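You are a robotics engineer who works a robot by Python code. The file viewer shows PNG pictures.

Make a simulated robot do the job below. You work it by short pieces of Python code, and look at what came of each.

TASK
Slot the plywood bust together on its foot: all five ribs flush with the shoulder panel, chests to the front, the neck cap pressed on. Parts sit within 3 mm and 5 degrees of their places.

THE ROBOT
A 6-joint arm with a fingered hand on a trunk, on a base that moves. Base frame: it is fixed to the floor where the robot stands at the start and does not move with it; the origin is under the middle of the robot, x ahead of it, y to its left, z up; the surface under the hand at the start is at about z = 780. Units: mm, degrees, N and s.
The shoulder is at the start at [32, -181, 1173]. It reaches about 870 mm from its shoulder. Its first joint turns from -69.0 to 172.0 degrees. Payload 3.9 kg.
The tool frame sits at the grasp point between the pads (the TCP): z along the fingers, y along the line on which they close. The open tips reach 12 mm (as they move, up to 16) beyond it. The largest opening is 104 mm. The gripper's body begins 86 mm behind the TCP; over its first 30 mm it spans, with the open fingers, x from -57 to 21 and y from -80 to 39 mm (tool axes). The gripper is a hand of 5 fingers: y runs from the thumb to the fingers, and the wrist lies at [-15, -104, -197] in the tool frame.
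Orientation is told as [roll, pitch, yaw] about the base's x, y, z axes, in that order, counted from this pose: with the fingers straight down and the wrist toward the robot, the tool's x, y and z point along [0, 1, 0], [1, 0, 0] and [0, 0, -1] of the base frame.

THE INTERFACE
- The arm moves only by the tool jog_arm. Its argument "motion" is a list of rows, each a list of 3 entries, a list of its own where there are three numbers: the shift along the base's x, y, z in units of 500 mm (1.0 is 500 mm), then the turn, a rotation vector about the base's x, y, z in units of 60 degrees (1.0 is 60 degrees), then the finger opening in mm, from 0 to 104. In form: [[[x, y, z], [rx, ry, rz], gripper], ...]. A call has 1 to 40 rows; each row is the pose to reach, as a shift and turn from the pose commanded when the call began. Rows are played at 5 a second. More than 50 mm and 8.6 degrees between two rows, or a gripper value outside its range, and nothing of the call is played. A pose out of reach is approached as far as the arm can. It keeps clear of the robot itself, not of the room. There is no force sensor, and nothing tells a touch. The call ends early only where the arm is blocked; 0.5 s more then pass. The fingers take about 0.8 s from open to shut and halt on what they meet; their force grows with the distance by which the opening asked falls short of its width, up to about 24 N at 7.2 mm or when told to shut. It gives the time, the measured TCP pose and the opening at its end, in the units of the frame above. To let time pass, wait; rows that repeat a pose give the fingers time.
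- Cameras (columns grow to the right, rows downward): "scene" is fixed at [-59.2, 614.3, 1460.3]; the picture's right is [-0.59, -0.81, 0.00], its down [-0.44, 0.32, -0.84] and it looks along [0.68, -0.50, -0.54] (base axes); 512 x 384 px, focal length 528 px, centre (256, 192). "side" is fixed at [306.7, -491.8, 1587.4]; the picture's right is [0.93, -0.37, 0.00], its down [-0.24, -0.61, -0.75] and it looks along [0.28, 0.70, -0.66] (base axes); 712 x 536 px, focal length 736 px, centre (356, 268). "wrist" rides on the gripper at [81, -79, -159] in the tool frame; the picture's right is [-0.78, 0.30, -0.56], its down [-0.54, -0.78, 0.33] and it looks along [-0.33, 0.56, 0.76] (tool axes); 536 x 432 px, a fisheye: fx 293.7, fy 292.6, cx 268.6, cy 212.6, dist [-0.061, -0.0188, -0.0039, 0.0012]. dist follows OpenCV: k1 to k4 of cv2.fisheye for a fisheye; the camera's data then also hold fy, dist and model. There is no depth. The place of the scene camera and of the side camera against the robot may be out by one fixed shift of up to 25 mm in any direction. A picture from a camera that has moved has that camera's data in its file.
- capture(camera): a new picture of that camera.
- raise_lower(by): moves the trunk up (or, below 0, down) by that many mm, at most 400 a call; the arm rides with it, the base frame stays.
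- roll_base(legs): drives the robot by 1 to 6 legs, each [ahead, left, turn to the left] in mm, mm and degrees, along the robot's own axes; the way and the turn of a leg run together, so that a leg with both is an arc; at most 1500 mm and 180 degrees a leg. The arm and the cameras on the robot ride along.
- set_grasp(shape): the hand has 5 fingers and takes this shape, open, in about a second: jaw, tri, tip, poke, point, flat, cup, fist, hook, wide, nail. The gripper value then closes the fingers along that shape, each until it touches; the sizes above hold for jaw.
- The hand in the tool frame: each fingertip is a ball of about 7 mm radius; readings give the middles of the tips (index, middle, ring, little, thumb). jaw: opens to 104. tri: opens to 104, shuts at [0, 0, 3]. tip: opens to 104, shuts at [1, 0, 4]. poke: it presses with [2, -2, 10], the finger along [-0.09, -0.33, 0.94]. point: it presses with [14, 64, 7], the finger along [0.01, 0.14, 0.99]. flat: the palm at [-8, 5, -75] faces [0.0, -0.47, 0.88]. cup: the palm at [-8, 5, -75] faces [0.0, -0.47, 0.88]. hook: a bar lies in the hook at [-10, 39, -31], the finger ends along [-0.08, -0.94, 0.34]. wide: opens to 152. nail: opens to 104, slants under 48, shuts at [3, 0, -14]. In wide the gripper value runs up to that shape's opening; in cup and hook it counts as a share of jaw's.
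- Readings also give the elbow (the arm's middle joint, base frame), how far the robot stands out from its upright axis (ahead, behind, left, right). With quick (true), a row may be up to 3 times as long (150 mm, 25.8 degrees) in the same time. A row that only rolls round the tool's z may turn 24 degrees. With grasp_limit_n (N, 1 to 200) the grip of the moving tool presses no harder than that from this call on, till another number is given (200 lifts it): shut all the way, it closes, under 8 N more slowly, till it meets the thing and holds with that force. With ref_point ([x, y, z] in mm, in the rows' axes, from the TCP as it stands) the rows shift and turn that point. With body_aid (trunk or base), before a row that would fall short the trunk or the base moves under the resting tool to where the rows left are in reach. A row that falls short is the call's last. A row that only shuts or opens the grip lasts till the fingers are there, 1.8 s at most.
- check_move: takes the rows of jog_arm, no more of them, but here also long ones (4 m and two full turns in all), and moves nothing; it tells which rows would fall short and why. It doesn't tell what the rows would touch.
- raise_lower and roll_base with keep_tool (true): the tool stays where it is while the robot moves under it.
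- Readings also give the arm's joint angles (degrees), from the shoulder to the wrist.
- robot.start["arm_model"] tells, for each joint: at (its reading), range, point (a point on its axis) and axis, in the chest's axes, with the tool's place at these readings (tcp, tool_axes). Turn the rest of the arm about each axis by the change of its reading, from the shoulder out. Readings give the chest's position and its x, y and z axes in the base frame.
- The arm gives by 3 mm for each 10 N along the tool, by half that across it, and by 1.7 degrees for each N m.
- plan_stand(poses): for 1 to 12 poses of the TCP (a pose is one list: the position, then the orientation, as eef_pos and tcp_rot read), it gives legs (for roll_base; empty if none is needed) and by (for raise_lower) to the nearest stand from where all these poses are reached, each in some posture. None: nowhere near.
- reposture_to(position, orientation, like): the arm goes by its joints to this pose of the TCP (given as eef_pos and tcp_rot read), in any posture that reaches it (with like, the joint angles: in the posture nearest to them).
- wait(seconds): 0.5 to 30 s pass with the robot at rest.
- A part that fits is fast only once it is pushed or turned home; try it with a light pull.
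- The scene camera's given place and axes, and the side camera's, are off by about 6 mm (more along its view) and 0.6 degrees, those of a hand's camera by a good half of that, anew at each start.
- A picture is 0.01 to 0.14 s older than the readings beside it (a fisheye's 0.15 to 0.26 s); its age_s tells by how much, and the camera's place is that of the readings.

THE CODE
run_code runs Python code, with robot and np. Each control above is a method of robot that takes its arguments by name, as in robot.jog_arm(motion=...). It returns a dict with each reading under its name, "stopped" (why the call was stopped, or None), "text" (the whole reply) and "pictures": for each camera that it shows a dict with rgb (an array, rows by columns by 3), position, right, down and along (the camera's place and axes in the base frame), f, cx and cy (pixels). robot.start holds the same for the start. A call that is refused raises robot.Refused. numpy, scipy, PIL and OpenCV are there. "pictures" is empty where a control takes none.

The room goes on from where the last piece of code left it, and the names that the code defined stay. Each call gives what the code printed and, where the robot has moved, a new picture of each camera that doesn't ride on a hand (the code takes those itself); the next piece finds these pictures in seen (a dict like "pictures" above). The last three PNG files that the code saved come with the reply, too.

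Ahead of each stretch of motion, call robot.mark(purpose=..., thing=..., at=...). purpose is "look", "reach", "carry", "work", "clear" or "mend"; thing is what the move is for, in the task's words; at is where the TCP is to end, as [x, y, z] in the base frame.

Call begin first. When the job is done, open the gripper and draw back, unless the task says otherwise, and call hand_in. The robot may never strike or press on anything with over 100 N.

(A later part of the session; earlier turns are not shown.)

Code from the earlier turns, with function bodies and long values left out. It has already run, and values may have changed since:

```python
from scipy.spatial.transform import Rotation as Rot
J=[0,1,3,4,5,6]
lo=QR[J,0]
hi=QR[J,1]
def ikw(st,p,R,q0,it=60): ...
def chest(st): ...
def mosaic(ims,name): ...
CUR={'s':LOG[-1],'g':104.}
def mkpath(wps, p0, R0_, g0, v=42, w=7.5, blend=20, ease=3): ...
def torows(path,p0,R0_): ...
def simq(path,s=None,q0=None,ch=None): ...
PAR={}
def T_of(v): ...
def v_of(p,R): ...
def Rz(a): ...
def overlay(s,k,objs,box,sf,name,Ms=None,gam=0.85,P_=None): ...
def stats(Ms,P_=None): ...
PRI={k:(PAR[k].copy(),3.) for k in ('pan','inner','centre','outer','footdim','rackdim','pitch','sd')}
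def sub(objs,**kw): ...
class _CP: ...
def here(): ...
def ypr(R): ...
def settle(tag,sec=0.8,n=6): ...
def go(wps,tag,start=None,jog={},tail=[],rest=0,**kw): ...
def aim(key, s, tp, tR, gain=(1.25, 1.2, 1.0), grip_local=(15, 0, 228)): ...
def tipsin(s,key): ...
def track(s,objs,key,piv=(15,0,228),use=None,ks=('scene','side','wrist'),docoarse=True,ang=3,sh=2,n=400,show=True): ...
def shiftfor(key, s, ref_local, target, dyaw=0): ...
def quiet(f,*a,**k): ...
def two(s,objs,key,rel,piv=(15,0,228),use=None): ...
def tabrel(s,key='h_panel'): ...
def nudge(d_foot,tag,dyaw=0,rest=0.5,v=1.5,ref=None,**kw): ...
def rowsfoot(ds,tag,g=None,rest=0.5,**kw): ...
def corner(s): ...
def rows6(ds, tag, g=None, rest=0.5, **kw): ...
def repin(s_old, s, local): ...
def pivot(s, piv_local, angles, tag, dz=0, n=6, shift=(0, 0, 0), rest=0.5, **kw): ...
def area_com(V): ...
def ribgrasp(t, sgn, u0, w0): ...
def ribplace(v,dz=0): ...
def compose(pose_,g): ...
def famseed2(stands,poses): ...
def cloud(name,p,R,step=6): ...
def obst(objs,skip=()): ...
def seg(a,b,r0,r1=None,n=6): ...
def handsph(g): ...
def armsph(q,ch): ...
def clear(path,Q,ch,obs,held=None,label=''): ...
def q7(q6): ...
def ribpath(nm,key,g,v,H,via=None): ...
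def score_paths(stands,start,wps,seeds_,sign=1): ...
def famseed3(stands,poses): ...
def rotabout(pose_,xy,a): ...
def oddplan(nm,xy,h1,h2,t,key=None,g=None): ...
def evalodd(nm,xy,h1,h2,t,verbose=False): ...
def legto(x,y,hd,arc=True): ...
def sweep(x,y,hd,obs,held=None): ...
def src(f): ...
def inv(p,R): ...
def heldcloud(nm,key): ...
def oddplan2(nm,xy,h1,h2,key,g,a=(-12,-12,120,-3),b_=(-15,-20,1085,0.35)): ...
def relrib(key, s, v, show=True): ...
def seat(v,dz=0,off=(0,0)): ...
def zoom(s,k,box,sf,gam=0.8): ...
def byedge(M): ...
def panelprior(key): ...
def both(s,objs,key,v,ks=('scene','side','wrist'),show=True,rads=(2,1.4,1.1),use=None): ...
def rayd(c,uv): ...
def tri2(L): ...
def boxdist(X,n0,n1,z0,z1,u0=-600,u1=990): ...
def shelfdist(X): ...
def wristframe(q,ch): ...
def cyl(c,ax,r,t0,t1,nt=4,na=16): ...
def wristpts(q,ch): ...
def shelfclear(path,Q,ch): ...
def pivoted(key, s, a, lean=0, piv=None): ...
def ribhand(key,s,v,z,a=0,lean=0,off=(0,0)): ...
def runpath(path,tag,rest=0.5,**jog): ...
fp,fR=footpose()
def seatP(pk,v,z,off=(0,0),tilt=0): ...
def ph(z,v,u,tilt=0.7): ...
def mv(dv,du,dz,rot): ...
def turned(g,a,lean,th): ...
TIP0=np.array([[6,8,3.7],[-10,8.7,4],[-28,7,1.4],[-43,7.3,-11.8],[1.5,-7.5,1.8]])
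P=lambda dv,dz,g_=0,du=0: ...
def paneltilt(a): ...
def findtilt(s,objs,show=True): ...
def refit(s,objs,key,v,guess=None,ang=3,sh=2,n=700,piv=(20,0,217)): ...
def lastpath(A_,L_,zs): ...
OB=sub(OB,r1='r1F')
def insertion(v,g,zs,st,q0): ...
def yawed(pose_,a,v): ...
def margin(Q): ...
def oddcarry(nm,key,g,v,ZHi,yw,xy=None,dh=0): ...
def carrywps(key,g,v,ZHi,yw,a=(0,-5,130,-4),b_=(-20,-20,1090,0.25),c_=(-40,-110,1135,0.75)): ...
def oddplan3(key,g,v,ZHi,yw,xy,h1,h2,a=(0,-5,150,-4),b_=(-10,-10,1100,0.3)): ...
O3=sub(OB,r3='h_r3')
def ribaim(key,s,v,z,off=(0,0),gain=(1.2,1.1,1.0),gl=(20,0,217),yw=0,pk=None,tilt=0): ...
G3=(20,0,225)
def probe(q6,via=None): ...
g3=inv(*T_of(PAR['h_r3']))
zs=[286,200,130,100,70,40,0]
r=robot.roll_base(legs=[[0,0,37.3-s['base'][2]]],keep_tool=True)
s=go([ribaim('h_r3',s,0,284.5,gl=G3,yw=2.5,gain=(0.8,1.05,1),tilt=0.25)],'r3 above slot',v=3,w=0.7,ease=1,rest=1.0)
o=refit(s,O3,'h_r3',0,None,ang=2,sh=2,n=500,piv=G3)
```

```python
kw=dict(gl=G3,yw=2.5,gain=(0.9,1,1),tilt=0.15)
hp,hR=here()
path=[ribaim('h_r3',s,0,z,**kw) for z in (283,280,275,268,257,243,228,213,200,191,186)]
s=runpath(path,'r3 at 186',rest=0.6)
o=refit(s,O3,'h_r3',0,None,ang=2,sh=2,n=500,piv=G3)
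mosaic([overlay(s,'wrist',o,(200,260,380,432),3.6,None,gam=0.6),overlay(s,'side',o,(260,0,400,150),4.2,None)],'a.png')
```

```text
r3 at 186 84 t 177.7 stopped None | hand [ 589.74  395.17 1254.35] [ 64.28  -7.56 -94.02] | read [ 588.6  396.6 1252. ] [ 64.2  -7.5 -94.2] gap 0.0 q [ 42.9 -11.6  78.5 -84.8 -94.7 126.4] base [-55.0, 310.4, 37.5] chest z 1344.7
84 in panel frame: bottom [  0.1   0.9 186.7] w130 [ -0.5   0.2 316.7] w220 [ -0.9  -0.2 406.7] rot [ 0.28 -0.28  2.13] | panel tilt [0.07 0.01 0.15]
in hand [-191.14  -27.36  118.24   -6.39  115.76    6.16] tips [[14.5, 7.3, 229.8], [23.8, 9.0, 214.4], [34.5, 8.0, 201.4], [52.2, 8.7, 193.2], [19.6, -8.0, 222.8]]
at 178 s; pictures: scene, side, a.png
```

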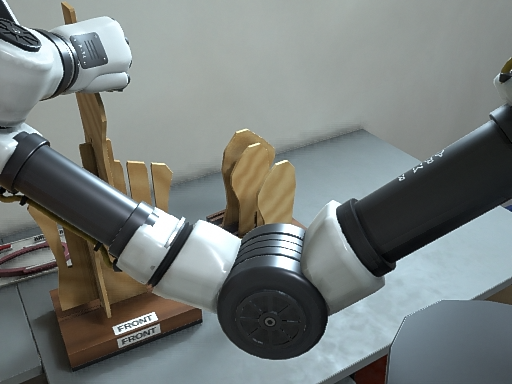

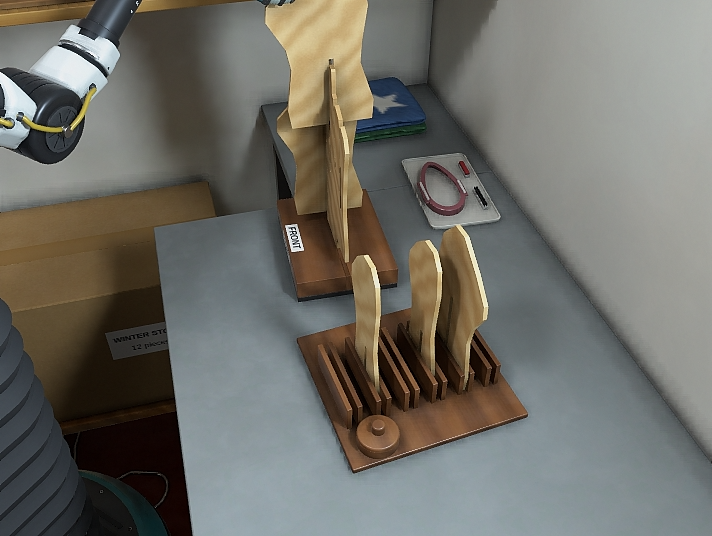

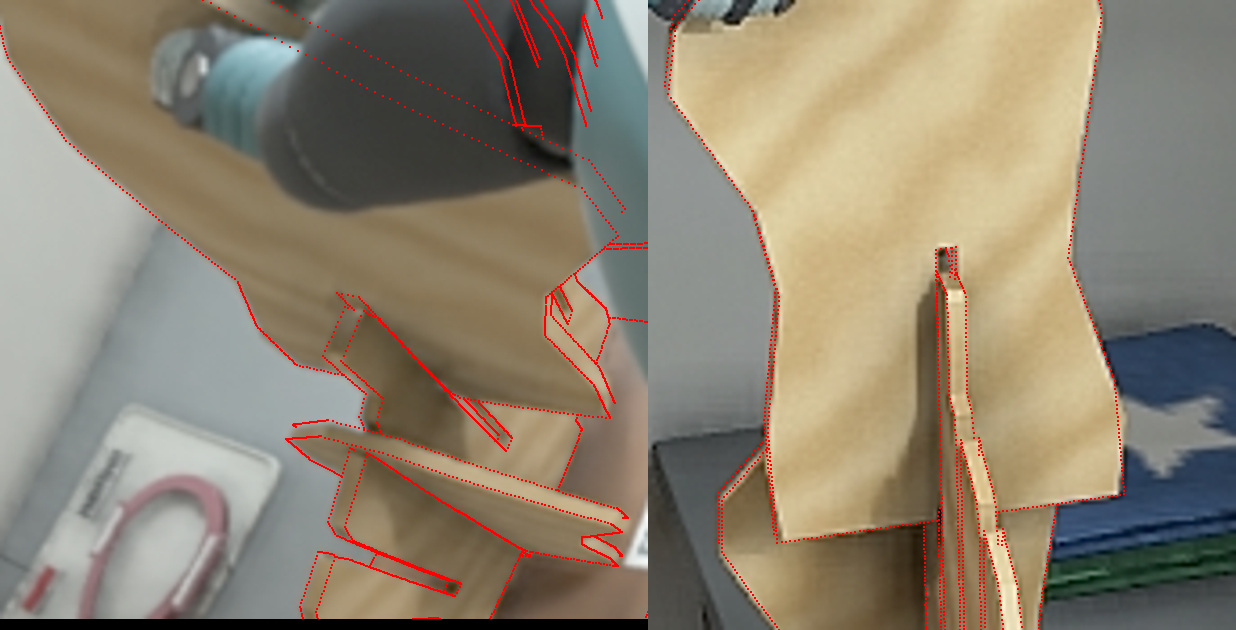

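```python
kw=dict(gl=G3,yw=2.8,gain=(0.5,1,1),tilt=0.1)
path=[ribaim('h_r3',s,0,z,**kw) for z in (184,180,175,168,157,143,130,119,111,106)]
Q=simq(path);print(shelfclear(path,Q,s['ch'])[:,0].round())
s=runpath(path,'r3 at 106',rest=0.6)
o=refit(s,O3,'h_r3',0,None,ang=2,sh=2,n=500,piv=G3);print(shelfclear([here()+(0,)],[np.array(s['q'])[J]],s['ch']))
mosaic([overlay(s,'wrist',o,(180,200,380,432),2.8,None,gam=0.6),overlay(s,'side',o,(250,0,400,200),3.3,None)],'a.png')
```

```text
[70. 68. 64. 59. 50. 39. 29. 22. 17. 16.]
r3 at 106 85 t 180.6 stopped None | hand [ 591.68  392.9  1173.24] [ 63.65  -7.24 -93.48] | read [ 590.2  394.5 1174.3] [ 63.7  -7.2 -93.6] gap 0.0 q [ 35.2 -11.   75.8 -83.3 -91.9 136.2] base [-55.0, 310.4, 37.5] chest z 1344.7
85 in panel frame: bottom [  0.2  -0.5 106.1] w130 [  0.1   0.2 236.1] w220 [  0.1   0.7 326.1] rot [-0.33 -0.04  2.5 ] | panel tilt [0.08 0.01 0.11]
in hand [-190.97  -27.39  118.13   -6.53  115.76    6.06] tips [[14.4, 7.5, 229.6], [23.7, 9.1, 214.2], [34.4, 8.2, 201.2], [52.6, 9.1, 193.7], [19.7, -8.2, 222.7]]
[[ 15.21 191.02]]
at 181 s; pictures: scene, side, a.png
```

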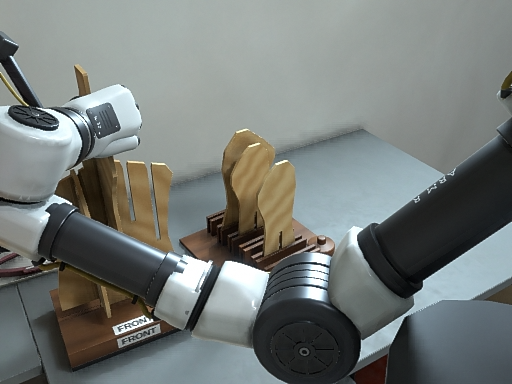

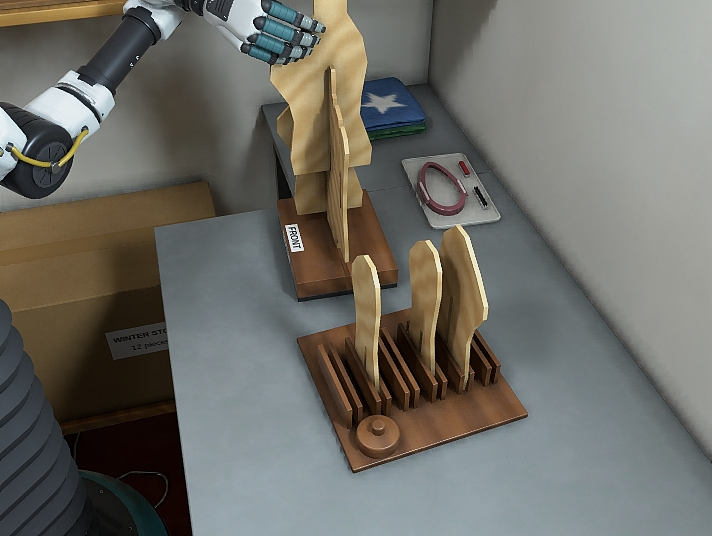

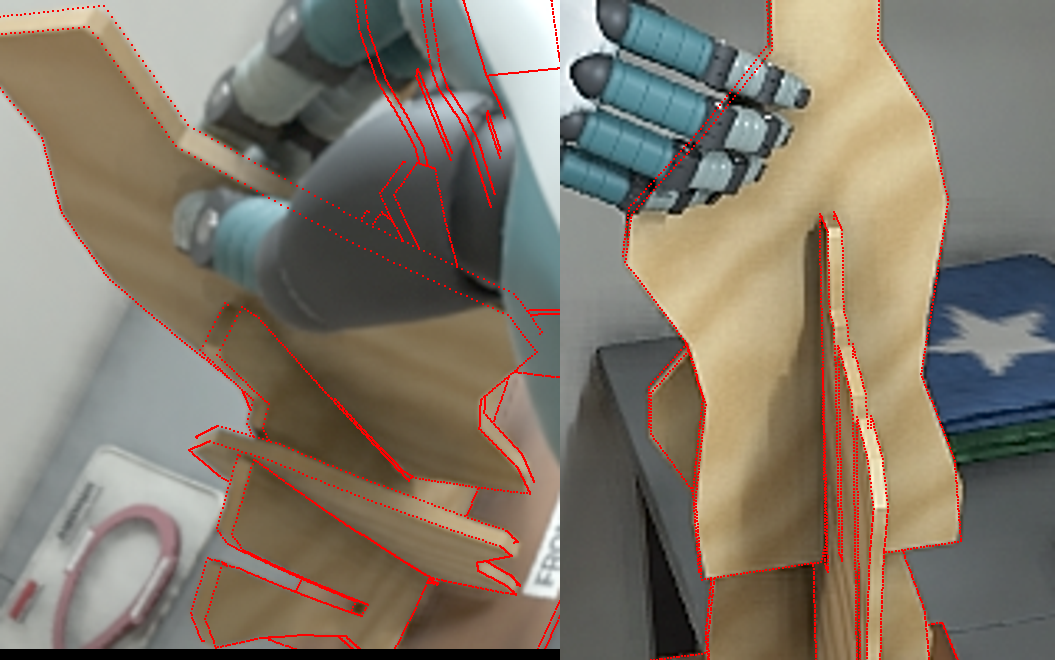

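```python
zs=(104,100,95,89,80,68,55,42,29,17,8,2,-1.5)
path=[ribaim('h_r3',s,0,z,gl=G3,yw=float(np.interp(z,[5,55],[0.3,2.8])),gain=(0.5,1,1),tilt=float(np.interp(z,[60,100],[0,0.1]))) for z in zs]
Q=simq(path);print(shelfclear(path,Q,s['ch'])[:,0].round());clear(path,Q,s['ch'],obst(O3))
s=runpath(path,'r3 home',rest=0.5)
o=refit(s,O3,'h_r3',0,None,ang=2,sh=3,n=800,piv=G3);print(shelfclear([here()+(0,)],[np.array(s['q'])[J]],s['ch']))
mosaic([overlay(s,'wrist',o,(160,170,400,432),2.7,None,gam=0.6),overlay(s,'side',o,(250,30,400,280),2.9,None)],'a.png')
```

```text
[17. 17. 18. 19. 21. 28. 35. 39. 37. 38. 39. 41. 41.]
 {'hand-panel': (6.2, 11), 'hand-r1': (7.8, 12)}
r3 home 86 t 184.5 stopped None | hand [ 589.63  394.34 1066.4 ] [ 63.95  -7.6  -95.36] | read [ 587.6  395.8 1066.7] [ 64.   -7.5 -95.5] gap 0.0 q [ 30.2  -9.9  62.9 -83.  -90.1 154.3] base [-55.0, 310.4, 37.5] chest z 1346.1
86 in panel frame: bottom [-1.8  0.1 -1.6] w130 [ -3.3   0.  128.4] w220 [ -4.4   0.  218.4] rot [-0.01 -0.66  3.2 ] | panel tilt [-0.01 -0.03  0.17]
in hand [-190.53  -30.52  119.22   -3.61  115.87    7.31] tips [[16.3, 11.5, 230.0], [25.7, 12.6, 214.5], [36.3, 11.1, 201.6], [54.5, 11.1, 194.1], [20.5, -4.2, 222.6]]
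[[ 40.36 294.88]]
at 185 s; pictures: scene, side, a.png
```

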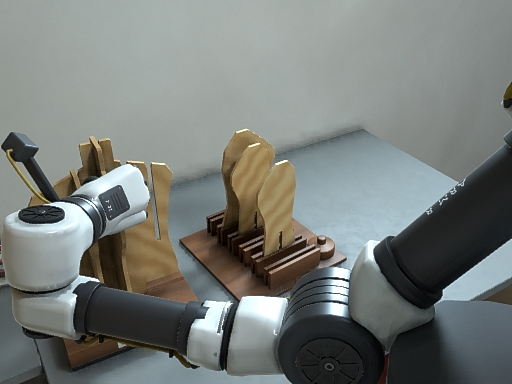

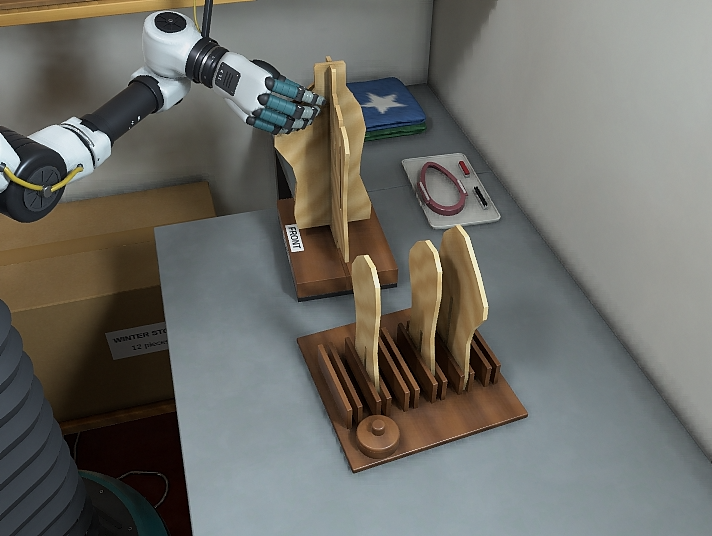

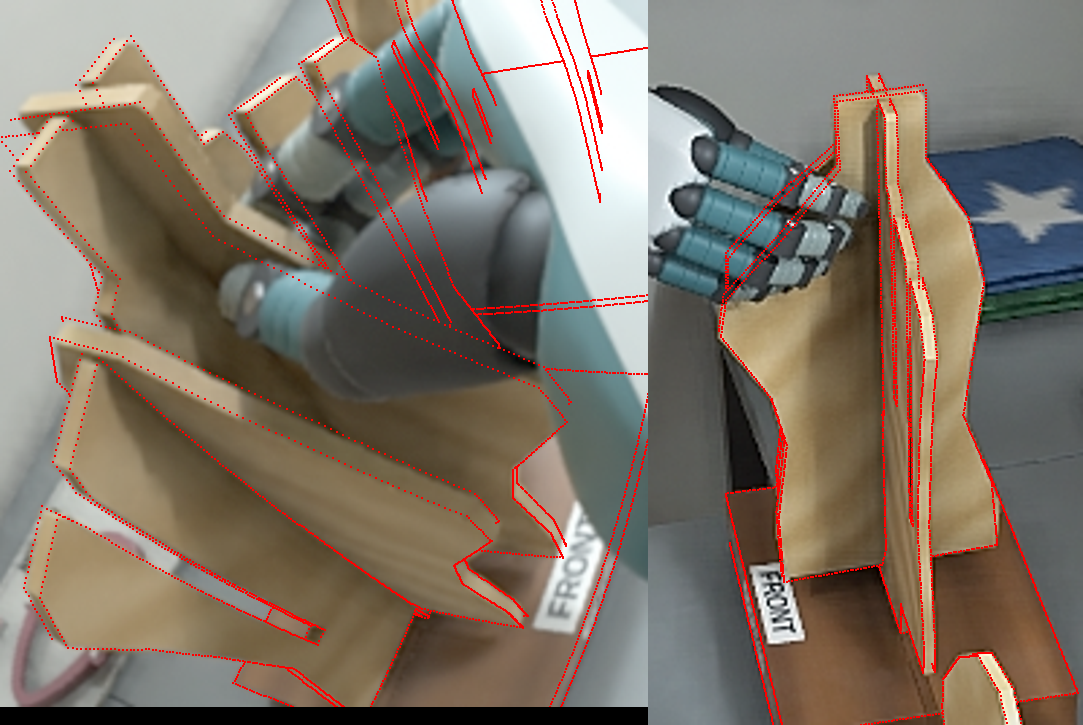

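```python
PAR['h_r3']=PAR['h_r385'].copy();PAR['d_86']=PRI['d_86'][0].copy();PAR['panel_86']=PAR['panelF'].copy()
o,Ms=both(s,O3,'h_r3',0,rads=(2.5,2,1.4,1.1));stats(Ms);print(PAR['h_r3'],tipsin(s,'h_r3').round(1).tolist())
mosaic([overlay(s,'wrist',o,(150,170,300,330),4.5,None,gam=0.6),overlay(s,'side',o,(290,45,370,125),8,None)],'a.png')
```

```text
86 in panel frame: bottom [-0.5  0.2 -0.3] w130 [  0.   -0.6 129.7] w220 [  0.4  -1.2 219.7] rot [0.39 0.22 0.57] | panel tilt [-0.02 -0.03  0.16]
86 scene foot n29 0.45; 86 scene panel n119 0.20; 86 scene r3 n60 0.21; 86 side foot n122 0.38; 86 side panel n146 0.23; 86 side r3 n101 0.28; 86 wrist foot n26 0.70; 86 wrist panel n281 0.22; 86 wrist r3 n110 0.21
[-189.51  -28.97  118.92   -6.87  116.07    6.49] [[14.4, 7.4, 229.0], [23.8, 9.2, 213.6], [34.6, 8.4, 200.7], [52.9, 9.3, 193.4], [19.4, -8.0, 221.4]]
at 185 s; pictures: a.png
```

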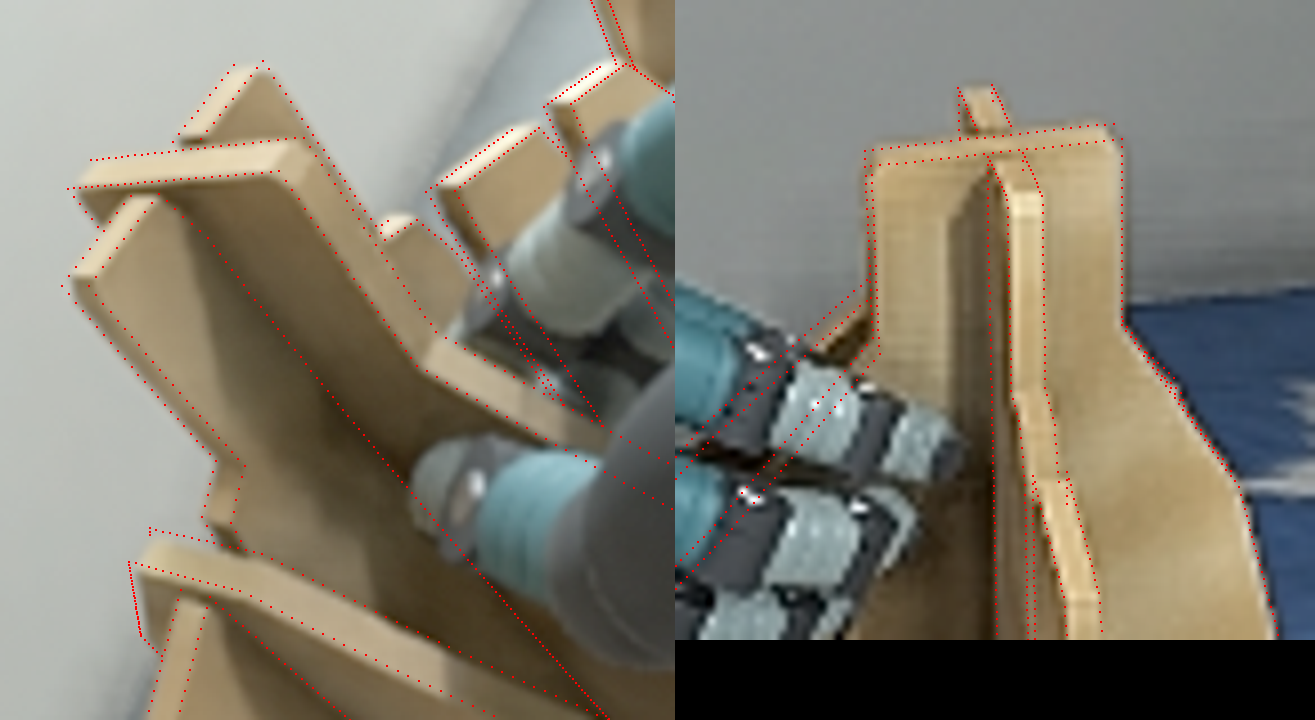

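```python
PAR['r3F']=v_of(*seat(0,0));OB=sub(OB,r3='r3F')
def j2bound(j1): return np.interp(j1,[0,15,25,30,35,40,45,50,55,60,65],[0,-6,-11,-13,-14.5,-15.5,-16.5,-17.5,-19,-22,-23])
def margin(Q):
    mm=np.minimum(Q[:,:6]-lo,hi-Q[:,:6]);mm[:,2]=(mm[:,2]-10)/1.5
    return min(mm.min(),(Q[:,1]-j2bound(Q[:,0])).min()*1.5) if Q[:,6].all() else -99
def evencarry(key,g,v,ZHi,a=(-10,10,120,6),f=0.55,dz=0):
    p0,R0_=T_of(PAR[key]);hi_=seat(v,ZHi);yaw=(ypr(hi_[1]@R0_.T)[2]+90)%360-90;m1=p0+[0,0,55]
    mid=(m1+hi_[0])/2;mid[2]=hi_[0][2]-25+dz;mid[0]-=15
    W=[(m1,R0_),(m1+a[:3],Rz(a[3])@R0_),(mid,Rz(yaw*f)@R0_),hi_]
    return [compose(w,g)+(0,) for w in W]
SEEDS=[[40,20,80,0,-60,-40],[40,20,80,-60,-60,-40],[40,20,80,60,-60,-100],[40,20,80,-90,-60,60],[40,20,80,90,-60,-150],[40,20,80,0,-60,-100]]
def evaleven(key,g,v,st,verbose=False,**kw):
    ch=chest(st+(170,));gp,gR=compose(T_of(PAR[key]),g);best=(-99,)
    pa=mkpath(evencarry(key,g,v,240,**kw),gp,gR,0,v=45,w=8,blend=25,ease=1)+[compose(seat(v,z),g)+(0,) for z in (200,160,120,80,40,0)]
    seen_=[]
    for sd in SEEDS:
        q,ok=ikw(ch,gp,gR,q7(sd),100)
        if not ok or q[J][4]>0 or any(np.abs(q-x).max()<2 for x in seen_): continue
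        seen_.append(q.copy());Q=simq(pa,q0=q,ch=ch);Q=np.vstack([np.r_[q[J],1],Q]);m=margin(Q)
        if m>best[0]: best=(round(m,1),np.abs(np.diff(Q[:,:6],axis=0)).max().round(),Q[0,:6].round(),Q[-7,:6].round(),Q[-1,:6].round(),Q[:,4].max().round())
    return best
for t in (45,58,70):
    g=ribgrasp(t,-1,27,202);print('t',t,(g[0]+TIP0@g[1].T).round().tolist())
    for st in ((-55,310,37.5),(-55,310,25),(-55,310,12),(-90,280,30),(-40,250,30)): print('   ',st,evaleven('r28',g,-72,st))
```

```text
t 45 [[30.0, -7.0, 195.0], [18.0, -9.0, 206.0], [7.0, -9.0, 221.0], [6.0, -10.0, 241.0], [26.0, 8.0, 200.0]]
    (-55, 310, 37.5) (np.float64(0.2), np.float64(9.0), array([  3.,  27., 100., -26., -88.,  14.]), array([ 35.,  49., 124.,  52., -90., -39.]), array([  2.,  38., 117.,  33., -58., -49.]), np.float64(-58.0))
    (-55, 310, 25) (np.float64(6.1), np.float64(8.0), array([ 16.,   8.,  90., -39., -77.,   0.]), array([  49.,   13.,  113.,   32., -106.,  -61.]), array([ 19.,  12., 108.,  28., -73., -73.]), np.float64(-73.0))
    (-55, 310, 12) (np.float64(1.0), np.float64(8.0), array([ 25.,  -7.,  78., -50., -67.,  -5.]), array([  55.,   -8.,  101.,   20., -105.,  -74.]), array([ 28.,  -8.,  97.,  21., -77., -88.]), np.float64(-67.0))
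    (-90, 280, 30) (np.float64(10.1), np.float64(8.0), array([ 20.,  11.,  84., -38., -78.,   5.]), array([  51.,   17.,  107.,   31., -101.,  -61.]), array([ 22.,  15., 102.,  28., -69., -70.]), np.float64(-69.0))
    (-40, 250, 30) (np.float64(5.1), np.float64(9.0), array([ 15.,   4.,  92., -45., -81.,   3.]), array([  49.,    7.,  115.,   21., -108.,  -61.]), array([ 18.,   6., 110.,  19., -73., -70.]), np.float64(-73.0))
t 58 [[28.0, -7.0, 195.0], [19.0, -9.0, 208.0], [12.0, -9.0, 225.0], [15.0, -10.0, 244.0], [25.0, 8.0, 200.0]]
    (-55, 310, 37.5) (np.float64(-0.4), np.float64(10.0), array([  6.,  20.,  92., -42., -85.,   7.]), array([ 26.,  49., 130.,  40., -82., -43.]), array([ -3.,  32., 118.,  19., -49., -55.]), np.float64(-49.0))
    (-55, 310, 25) (np.float64(7.3), np.float64(10.0), array([ 17.,   4.,  82., -54., -74.,  -0.]), array([ 43.,  10., 119.,  23., -98., -71.]), array([ 13.,   8., 111.,  21., -61., -82.]), np.float64(-61.0))
    (-55, 310, 12) (np.float64(-10.3), np.float64(10.0), array([ 24.,  -9.,  70., -65., -64.,  -2.]), array([ 48., -12., 108.,  13., -97., -85.]), array([ 21., -10., 101.,  19., -65., -99.]), np.float64(-64.0))
    (-90, 280, 30) (np.float64(11.1), np.float64(9.0), array([ 21.,   8.,  75., -53., -75.,   4.]), array([ 44.,  15., 113.,  23., -93., -69.]), array([ 16.,  12., 105.,  20., -57., -78.]), np.float64(-57.0))
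    (-40, 250, 30) (np.float64(7.4), np.float64(10.0), array([ 16.,   1.,  83., -59., -78.,   2.]), array([  43.,    2.,  120.,   11., -100.,  -73.]), array([ 12.,   2., 112.,  12., -61., -80.]), np.float64(-61.0))
t 70 [[26.0, -7.0, 195.0], [21.0, -9.0, 209.0], [17.0, -9.0, 227.0], [24.0, -10.0, 246.0], [25.0, 8.0, 200.0]]
    (-55, 310, 37.5) (np.float64(-1.0), np.float64(10.0), array([  7.,  17.,  84., -54., -83.,   5.]), array([ 19.,  47., 133.,  27., -73., -48.]), array([ -6.,  26., 116.,   7., -37., -60.]), np.float64(-37.0))
    (-55, 310, 25) (np.float64(5.7), np.float64(10.0), array([ 17.,   3.,  74., -67., -71.,   1.]), array([ 36.,   7., 124.,  17., -87., -80.]), array([  8.,   5., 111.,  18., -48., -91.]), np.float64(-48.0))
    (-55, 310, 12) (-99,)
    (-90, 280, 30) (np.float64(9.6), np.float64(10.0), array([ 22.,   6.,  67., -65., -74.,   5.]), array([ 38.,  12., 118.,  16., -82., -77.]), array([ 11.,   9., 105.,  15., -44., -85.]), np.float64(-44.0))
    (-40, 250, 30) (np.float64(-3.3), np.float64(11.0), array([ 17.,   0.,  75., -71., -77.,   3.]), array([ 37.,  -2., 124.,   5., -89., -83.]), array([  7.,  -1., 111.,   8., -47., -89.]), np.float64(-47.0))
at 185 s; pictures: none, as the robot has not moved
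```

```python
s=CUR['s'];hp,hR=here();obsA=obst(OB)
g2=ribgrasp(58,-1,27,202);gp,gR=compose(T_of(PAR['r28']),g2)
pre=gp-gR@np.array([0,0,1.])*42;pre[0]=gp[0]-1
def jpath(qa,qb,ch,n,ga,gb):
    out=[]
    for f in np.linspace(0,1,n+1)[1:-1]:
        _,p,R=armsph(qa+(qb-qa)*f,ch);out.append((p,R,ga+(gb-ga)*f))
    return out
zb=-hR[:,2].copy();n3=seat(0,0)[1][:,1];zb-=n3*(zb@n3);zb/=np.linalg.norm(zb)
w1=(hp+zb*35+[0,0,4],hR,16);w2=(hp+zb*75+fR@[22,0,5],Rot.from_rotvec(hR@np.array([0,.47,.88])*np.radians(-12)).as_matrix()@hR,18)
qa,ok=ikw(s['ch'],*w2[:2],np.array(s['q']));w3=(pre+[-8,18,22],gR,20);qb,ok2=ikw(s['ch'],*w3[:2],q7([6,20,92,-42,-85,7]));print(qa[J].round(),qb[J].round())
wps=[w1,w2]+jpath(qa,qb,s['ch'],6,18,20)+[w3,(pre,gR,19),(gp+[-0.3,0,0],gR,18)]
path=[(hp,hR,14)]+mkpath(wps,hp,hR,14,v=42,w=8,blend=16,ease=3);Q=simq(path);print(len(path));print(Q.round().astype(int).T)
pa2=mkpath(wps,hp,hR,14,v=14,w=3,blend=16,ease=1);Q2=simq(pa2);clear(pa2,Q2,s['ch'],obsA);print(shelfclear(pa2,Q2,s['ch']).min(0));print(np.array([p for p,_,_ in path]).round().astype(int).T)
later=evencarry('r28',g2,-72,240)+[compose(seat(-72,z),g2)+(0,) for z in (160,80,0)]
print(robot.check_move(motion=torows(path[::2]+[path[-1]]+later,hp,hR))['text'][:400])
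pa=mkpath(later,gp,gR,0,v=15,w=3,blend=20,ease=1);Q3=simq(pa,q0=q7(Q[-1]));clear(pa[4:],Q3[4:],s['ch'],obst(OB,skip=('r2',)),cloud('r2',*inv(*g2)))
```

```text
[ 21. -16.  83. -91. -89. 132.] [ 12.  12.  95. -49. -90.  -1.]
24
[[ 31  29  27  22  20  20  19  19  18  18  17  17  17  16  16  15  15  14  14  13  13  10   7   5]
 [ -9 -11 -13 -15 -15 -14 -12 -10  -8  -7  -5  -3  -2   0   2   3   5   7   9  10  12  16  19  20]
 [ 62  65  71  80  83  84  85  86  86  87  88  89  89  90  91  91  92  93  94  94  95  93  93  93]
 [-82 -84 -86 -90 -90 -87 -85 -82 -80 -77 -75 -72 -70 -67 -65 -62 -60 -57 -55 -52 -50 -46 -43 -42]
 [-90 -90 -91 -90 -89 -89 -89 -89 -89 -90 -89 -90 -90 -90 -90 -90 -90 -90 -90 -90 -90 -87 -86 -85]
 [155 153 148 136 127 119 111 103  95  87  79  72  64  56  48  40  33  25  17   9   2   3   6   7]
 [  1   1   1   1   1   1   1   1   1   1   1   1   1   1   1   1   1   1   1   1   1   1   1   1]]
 {'hand-r3': (1.2, 0), 'hand-r2': (3.5, 53), 'hand-r1': (12.8, 0), 'hand-panel': (19.2, 0), 'hand-r4': (40.2, 54)}
[ 36.91 266.7 ]
[[ 589  578  555  529  521  525  528  530  531  533  534  535  535  536  537  537  538  539  541  543  545  553  554  555]
 [ 395  397  397  387  376  364  353  341  329  316  304  292  279  267  254  242  230  218  206  195  183  159  137  126]
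 [1066 1073 1086 1099 1097 1086 1076 1067 1059 1050 1045 1039 1034 1031 1028 1026 1026 1026 1027 1029 1031 1010  995  988]]
would fall short: row 2, 3, 4, 5, 6, 7 (row 2: the arm would meet the robot's body; short by 10.0 mm and 0.0 degrees; another posture of the arm reaches the last pose; with body_aid the robot looks for a place from which the rows are in reach)
fingertips at the last pose, as now bent (base frame): [[577.0, 332.0, 1035.0], [585.0, 332.0, 1050.0], [591.0, 330.0, 1067.0], [587.0, 330.0, 1085.0], [579
 {'part-panel': (0.3, 48), 'hand-panel': (3.7, 48), 'part-foot': (20.7, 48), 'hand-r3': (30.8, 48), 'part-r4': (56.8, 14), 'part-r3': (66.0, 48), 'hand-r1': (66.7, 48)}
at 185 s; pictures: scene, side
```

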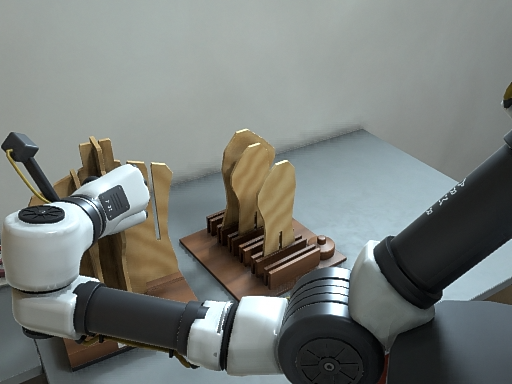

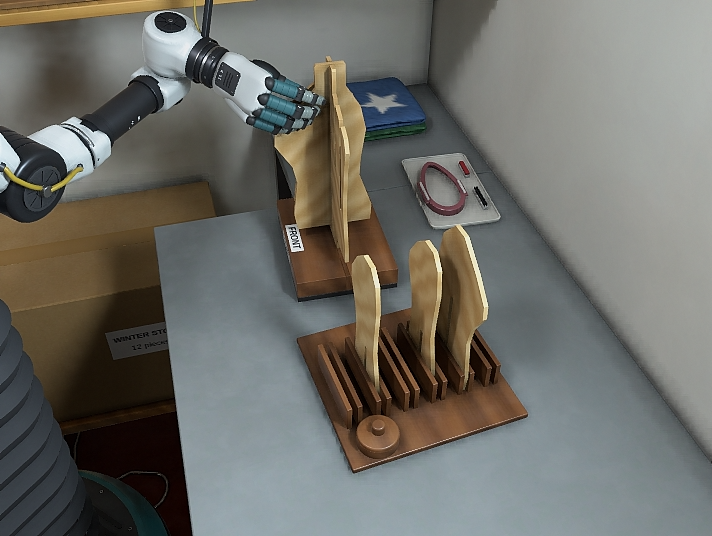

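```python
for yw1,yw2 in ((6,14),(9,20)):
    w1=(hp+fR@[0,-22,26],Rz(yw1)@hR,16);w2=(hp+fR@[22,-38,44],Rz(yw2)@hR,18)
    qa,ok=ikw(s['ch'],*w2[:2],np.array(s['q']));print(qa[J].round())
    wps=[w1,w2]+jpath(qa,qb,s['ch'],6,18,20)+[w3,(pre,gR,19),(gp+[-0.3,0,0],gR,18)]
    path=[(hp,hR,14)]+mkpath(wps,hp,hR,14,v=42,w=8.2,blend=10,ease=3);Q=simq(path);print(len(path));print(Q[:,:2].round().astype(int).T)
    pa2=mkpath(wps,hp,hR,14,v=14,w=3,blend=10,ease=1);Q2=simq(pa2);clear(pa2,Q2,s['ch'],obsA);print(shelfclear(pa2,Q2,s['ch']).min(0))
    print(robot.check_move(motion=torows(path+later,hp,hR))['text'][:300])
```

```text
[ 17. -13.  91. -81. -77. 134.]
23
[[ 31  28  23  17  17  16  16  16  16  15  15  15  14  14  14  14  13  13  13  13  10   7   5]
 [ -9 -10 -12 -12 -11  -9  -8  -6  -5  -3  -2   0   1   3   4   6   7   9  10  12  15  19  20]]
 {'hand-r3': (1.4, 0), 'hand-r2': (3.5, 54), 'hand-r1': (13.6, 0), 'hand-panel': (15.8, 0), 'hand-r4': (40.2, 55)}
[ 46.47 270.52]
would fall short: row 3, 4, 5, 6, 7, 8 (row 3: the arm would meet the robot's body; short by 12.0 mm and 2.0 degrees; another posture of the arm reaches the last pose; with body_aid the robot looks for a place from which the rows are in reach)
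fingertips at the last pose, as now bent (base frame): [
[ 14. -12.  96. -77. -72. 130.]
24
[[ 31  28  24  17  14  14  14  14  14  14  13  13  13  13  13  13  13  13  13  13  12  10   7   5]
 [ -9 -10 -12 -12 -11 -10  -8  -7  -5  -4  -2  -1   0   2   3   5   6   8   9  11  12  15  19  20]]
 {'hand-r3': (1.7, 0), 'hand-r2': (3.5, 55), 'hand-r1': (12.4, 0), 'hand-panel': (14.0, 0), 'hand-r4': (40.2, 56)}
[ 48.62 274.93]
would fall short: row 3, 4, 5, 6, 7, 8, 9, 10 (row 3: the arm would meet the robot's body; short by 6.0 mm and 2.0 degrees; another posture of the arm reaches the last pose; with body_aid the robot looks for a place from which the rows are in reach)
fingertips at the last pose, as now bent (base fra
at 185 s; pictures: scene, side
```

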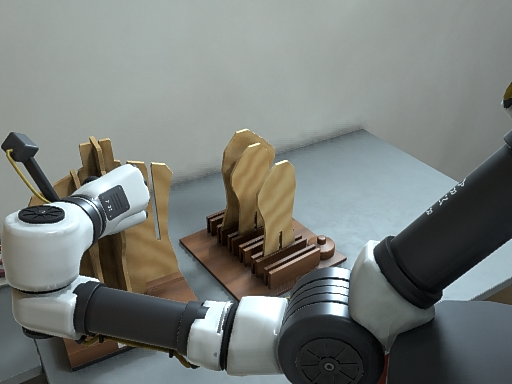

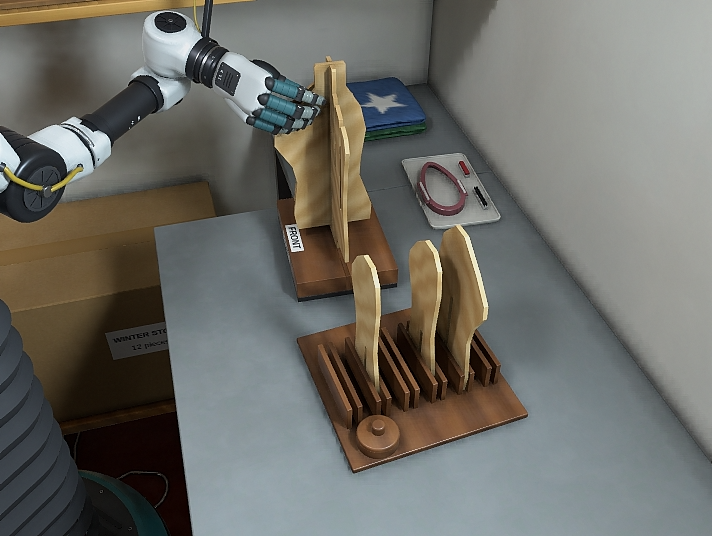

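```python
B={}
for j1 in (25,20,15,10,5,0,-5):
    for j2 in range(-14,16,1):
        ok,t_=probe([j1,j2,85,-75,-85,120],[30,10,70,-80,-88,140])
        if ok: B[j1]=j2;break
print(B)
xs=sorted(B);bx=xs+[30,35,40,45,50,55,60,65];by=[B[k] for k in xs]+[-12.5,-14,-15,-16,-17,-19,-22,-23]
def j2bound(j1): return np.interp(j1,bx,by)
def steep(a,R): return Rot.from_rotvec(-fR[:,0]*np.radians(a)).as_matrix()@R
for st1,yw1,st2,yw2 in ((6,6,14,16),(10,8,20,20),(12,12,24,28)):
    w1=(hp+fR@[0,-20,27],Rz(yw1)@steep(st1,hR),16);w2=(hp+fR@[28,-36,46],Rz(yw2)@steep(st2,hR),18)
    qa,ok=ikw(s['ch'],*w2[:2],np.array(s['q']));print(qa[J].round())
    wps=[w1,w2]+jpath(qa,qb,s['ch'],6,18,20)+[w3,(pre,gR,19),(gp+[-0.3,0,0],gR,18)]
    path=[(hp,hR,14)]+mkpath(wps,hp,hR,14,v=42,w=8.2,blend=10,ease=3);Q=simq(path);print(len(path),'body margin',(Q[:,1]-j2bound(Q[:,0])).min().round(1))
    pa2=mkpath(wps,hp,hR,14,v=14,w=3,blend=10,ease=1);Q2=simq(pa2);clear(pa2,Q2,s['ch'],obsA);print(shelfclear(pa2,Q2,s['ch']).min(0))
    print(robot.check_move(motion=torows(path+later,hp,hR))['text'][:200])
```

```text
{25: -11, 20: -9, 15: -9, 10: -9, 5: -4, 0: 0, -5: 1}
[ 22. -12.  94. -70. -86. 116.]
23 body margin -1.4
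 {'hand-r3': (1.9, 0), 'hand-r2': (3.5, 52), 'hand-r1': (12.6, 0), 'hand-panel': (13.8, 0), 'hand-r4': (40.2, 53)}
[ 43.15 240.49]
would fall short: row 4, 5, 6, 7 (row 4: the arm would meet the robot's body; short by 21.0 mm and 7.0 degrees; another posture of the arm reaches the last pose; with body_aid the robot looks for a pl
[ 24. -11.  97. -65. -89. 107.]
23 body margin -0.5
 {'hand-r3': (1.2, 0), 'hand-r2': (3.5, 53), 'hand-r1': (10.8, 0), 'hand-panel': (11.5, 0), 'hand-r4': (40.2, 54)}
[ 38.94 232.92]
would fall short: row 5, 6 (row 5: the arm would meet the robot's body; short by 21.0 mm and 9.0 degrees; another posture of the arm reaches the last pose; with body_aid the robot looks for a place fr
[ 23.  -9. 101. -58. -89.  97.]
24 body margin -0.4
 {'hand-r3': (1.4, 0), 'hand-r2': (3.5, 54), 'hand-r1': (9.7, 0), 'hand-panel': (10.3, 0), 'hand-r4': (40.2, 55)}
[ 42.82 234.19]
would fall short: row 5, 6, 7, 8 (row 5: the arm would meet the robot's body; short by 10.0 mm and 6.0 degrees; another posture of the arm reaches the last pose; with body_aid the robot looks for a pl
at 185 s; pictures: scene, side
```

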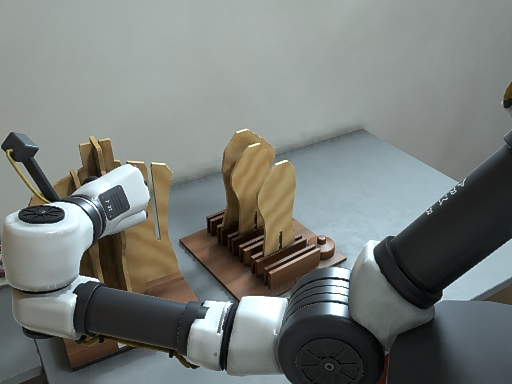

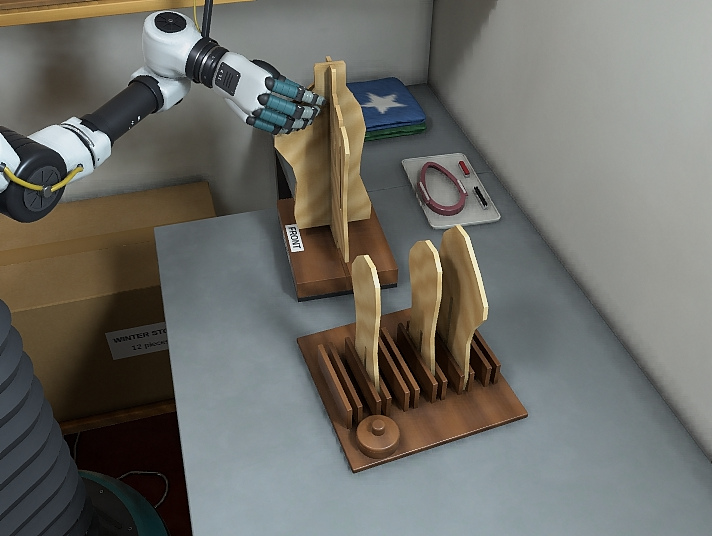

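```python
from scipy.optimize import least_squares
def softik(p,R,q0,ch,wR=0.6,marg=3.0):
    def f(x):
        _,p_,R_=armsph(q7(x),ch);e=np.degrees(Rot.from_matrix(R_@R.T).as_rotvec())
        return np.r_[p_-p,wR*e,8*max(0,j2bound(x[0])+marg-x[1])]
    x=least_squares(f,np.array(q0)[J],bounds=(lo+2,hi-2),diff_step=1e-4).x;_,p_,R_=armsph(q7(x),ch);return p_,R_,q7(x)
p1,R1,q1=softik(hp+fR@[0,-19,28],Rz(5)@steep(8,hR),s['q'],s['ch'],marg=3)
p2,R2,qa=softik(hp+fR@[30,-33,48],Rz(18)@steep(20,hR),q1,s['ch'],marg=4.5)
print(q1[J].round(),qa[J].round(),(fR.T@(p1-hp)).round(),np.degrees(fR.T@Rot.from_matrix(R1@hR.T).as_rotvec()).round(),np.degrees(fR.T@Rot.from_matrix(R2@hR.T).as_rotvec()).round())
wps=[(p1,R1,16),(p2,R2,18)]+jpath(qa,qb,s['ch'],6,18,20)+[w3,(pre,gR,19),(gp+[-0.3,0,0],gR,18)]
path=[(hp,hR,14)]+mkpath(wps,hp,hR,14,v=42,w=8.2,blend=10,ease=3);Q=simq(path);print(len(path),'body margin',(Q[:,1]-j2bound(Q[:,0])).min().round(1))
pa2=mkpath(wps,hp,hR,14,v=8,w=1.5,blend=10,ease=1);Q2=simq(pa2);clear(pa2,Q2,s['ch'],obsA);clear(pa2[4:],Q2[4:],s['ch'],obsA);print(shelfclear(pa2,Q2,s['ch']).min(0))
print(robot.check_move(motion=torows(path+later,hp,hR))['text'][:300])
```

```text
[ 35. -11.  68. -76. -99. 137.] [  29.   -8.   95.  -57. -100.  104.] [  0. -18.  28.] [-13.  -1.  -1.] [-28.   0.  18.]
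24 body margin 2.3
 {'hand-r3': (1.2, 1), 'hand-r2': (3.8, 111), 'hand-r1': (7.9, 0), 'hand-panel': (9.3, 0), 'hand-r4': (40.2, 112)}
 {'hand-r3': (1.8, 0), 'hand-r2': (3.8, 107), 'hand-r1': (15.9, 0), 'hand-panel': (16.8, 0), 'hand-r4': (40.2, 108)}
[ 12.44 215.25]
every row is in reach
fingertips at the last pose, as now bent (base frame): [[577.0, 332.0, 1035.0], [585.0, 332.0, 1050.0], [591.0, 330.0, 1067.0], [587.0, 330.0, 1085.0], [579.0, 316.0, 1041.0]]
at 185 s; pictures: scene, side
```

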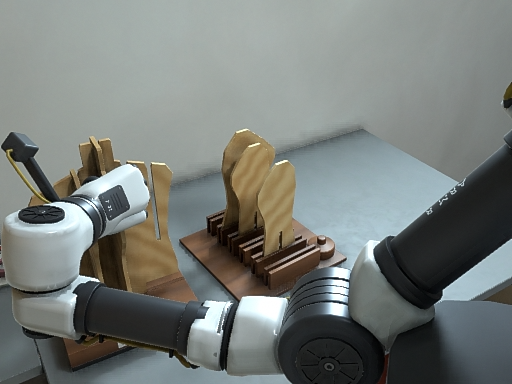

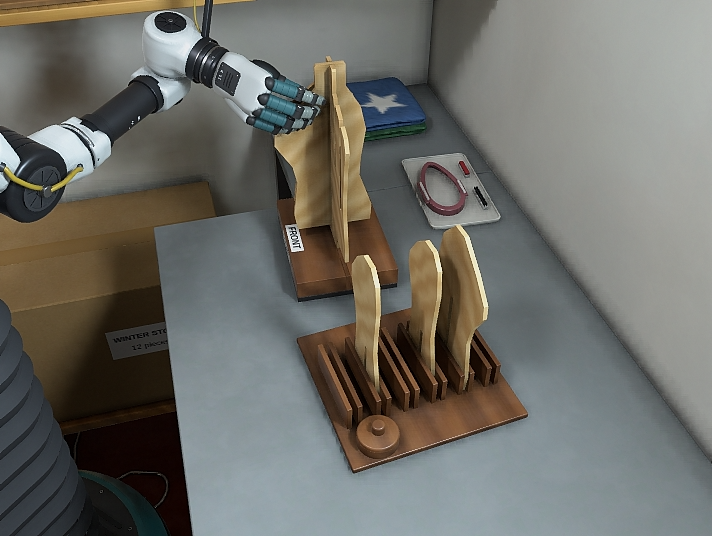

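```python
def softik(p,R,q0,ch,wR=0.6,marg=3.0,sh=26):
    def f(x):
        _,p_,R_=armsph(q7(x),ch);e=np.degrees(Rot.from_matrix(R_@R.T).as_rotvec())
        return np.r_[p_-p,wR*e,8*max(0,j2bound(x[0])+marg-x[1]),2*max(0,sh-shelfdist(wristpts(q7(x),ch))[0].min())]
    x=least_squares(f,np.array(q0)[J],bounds=(lo+2,hi-2),diff_step=1e-4).x;_,p_,R_=armsph(q7(x),ch);return p_,R_,q7(x)
p1,R1,q1=softik(hp+fR@[0,-19,28],Rz(5)@steep(8,hR),s['q'],s['ch'],marg=2.6)
p2,R2,qa=softik(hp+fR@[30,-33,48],Rz(18)@steep(20,hR),q1,s['ch'],marg=4.5,sh=40)
print(q1[J].round(),qa[J].round(),(fR.T@(p1-hp)).round(),np.degrees(fR.T@Rot.from_matrix(R1@hR.T).as_rotvec()).round())
wps=[(p1,R1,20),(p2,R2,20)]+jpath(qa,qb,s['ch'],6,20,20)+[w3,(pre,gR,19),(gp+[-0.3,0,0],gR,18)]
path=[(hp,hR,18)]+mkpath(wps,hp,hR,18,v=42,w=8.2,blend=10,ease=3);Q=simq(path);print(len(path),'body margin',(Q[:,1]-j2bound(Q[:,0])).min().round(1))
pa2=mkpath(wps,hp,hR,18,v=8,w=1.5,blend=10,ease=1);Q2=simq(pa2);clear(pa2,Q2,s['ch'],obsA);sc_=shelfclear(pa2,Q2,s['ch']).min(0);print(sc_)
if sc_[0]>20:
    robot.mark(purpose='clear',thing='centre rib',at=p2.round().tolist())
    k=7
    rows=torows(path,hp,hR);print(robot.check_move(motion=rows)['text'][:200])
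```

```text
[ 33. -11.  66. -81. -96. 141.] [ 31.  -9.  72. -85. -98. 124.] [  1. -16.  28.] [-8. -4. -1.]
23 body margin 2.4
 {'hand-r3': (2.7, 2), 'hand-r2': (3.8, 104), 'hand-r1': (7.0, 0), 'hand-panel': (10.2, 0), 'hand-r4': (40.2, 105)}
[ 26.63 251.93]
every row is in reach
fingertips at the last pose, as now bent (base frame): [[563.0, 127.0, 979.0], [563.0, 118.0, 994.0], [562.0, 113.0, 1011.0], [562.0, 116.0, 1030.0], [547.0, 122.0, 986.0]]
at 185 s; pictures: scene, side
```

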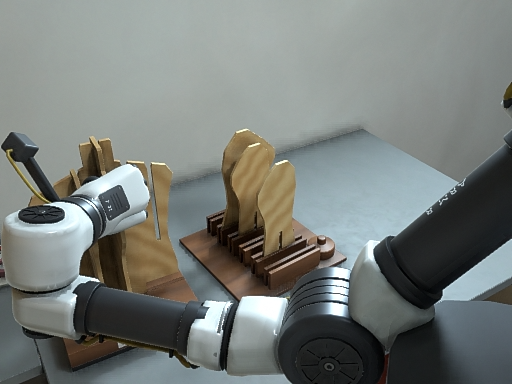

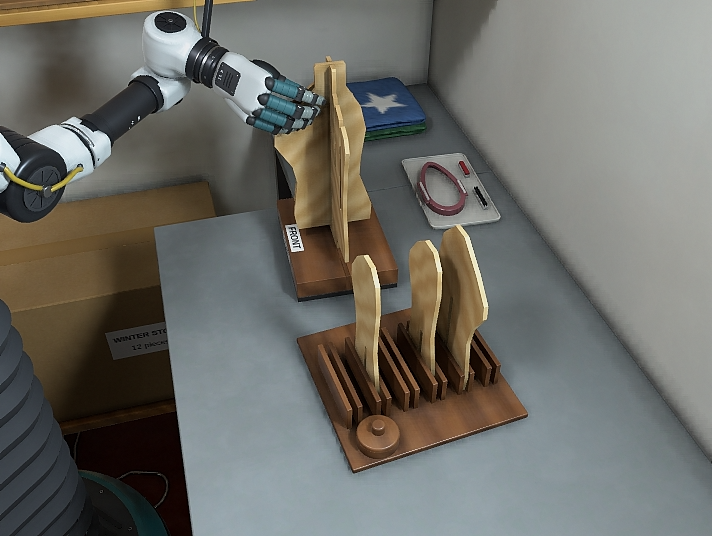

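```python
robot.mark(purpose='clear',thing='centre rib',at=p2.round().tolist())
s=runpath([(hp,hR,18)]+mkpath(wps[:2],hp,hR,18,v=30,w=6,blend=8,ease=2),'r3 released',rest=0)
hp,hR=here();qa=np.array(s['q'])
wps=jpath(qa,qb,s['ch'],6,20,20)+[w3,(pre,gR,19),(gp+[-0.3,0,0],gR,18)]
pa2=mkpath(wps,hp,hR,20,v=12,w=2.5,blend=10,ease=1);Q2=simq(pa2);clear(pa2,Q2,s['ch'],obsA)
robot.mark(purpose='reach',thing='right outer rib',at=gp.round().tolist())
s=go(wps,'r2 at grasp',v=42,w=8.2,blend=10,ease=3)
print(tipsin(s,'r28').round(1),gp-here()[0])
overlay(s,'wrist',OB,(0,0,536,432),2,'a.png');
```

```text
r3 released 87 t 187.5 stopped None | hand [ 561.62  362.91 1113.12] [ 48.64 -22.59 -93.47] | read [ 560.   365.2 1112.9] [ 48.7 -22.5 -93.6] gap 19.4 q [ 31.  -10.   72.7 -85.6 -98.8 123.8] base [-55.0, 310.4, 37.5] chest z 1346.1
 {'hand-r2': (3.4, 53), 'hand-panel': (20.9, 16), 'hand-r3': (26.9, 0), 'hand-r4': (40.2, 54), 'hand-r1': (49.4, 31)}
rows 19 ik ok True margin [71. 14. 49. 80. 17. 51.] max step 8.0 end [  5.  20.  93. -42. -85.   7.]
r2 at grasp 88 t 192.3 stopped None | hand [556.69 125.93 986.59] [-57.84   2.31   6.7 ] | read [554.2 126.3 987.3] [-57.8   2.3   6.6] gap 18.0 q [  5.3  20.   93.7 -42.3 -86.1   7.1] base [-55.0, 310.4, 37.5] chest z 1343.9
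[[ 29.1 -15.4 193. ]
 [ 19.  -17.1 207. ]
 [ 14.9 -19.6 222.9]
 [ 17.2 -22.4 243.8]
 [ 22.1  16.1 200. ]] [-1.05  0.18  1.09]
at 192 s; pictures: scene, side, a.png
```

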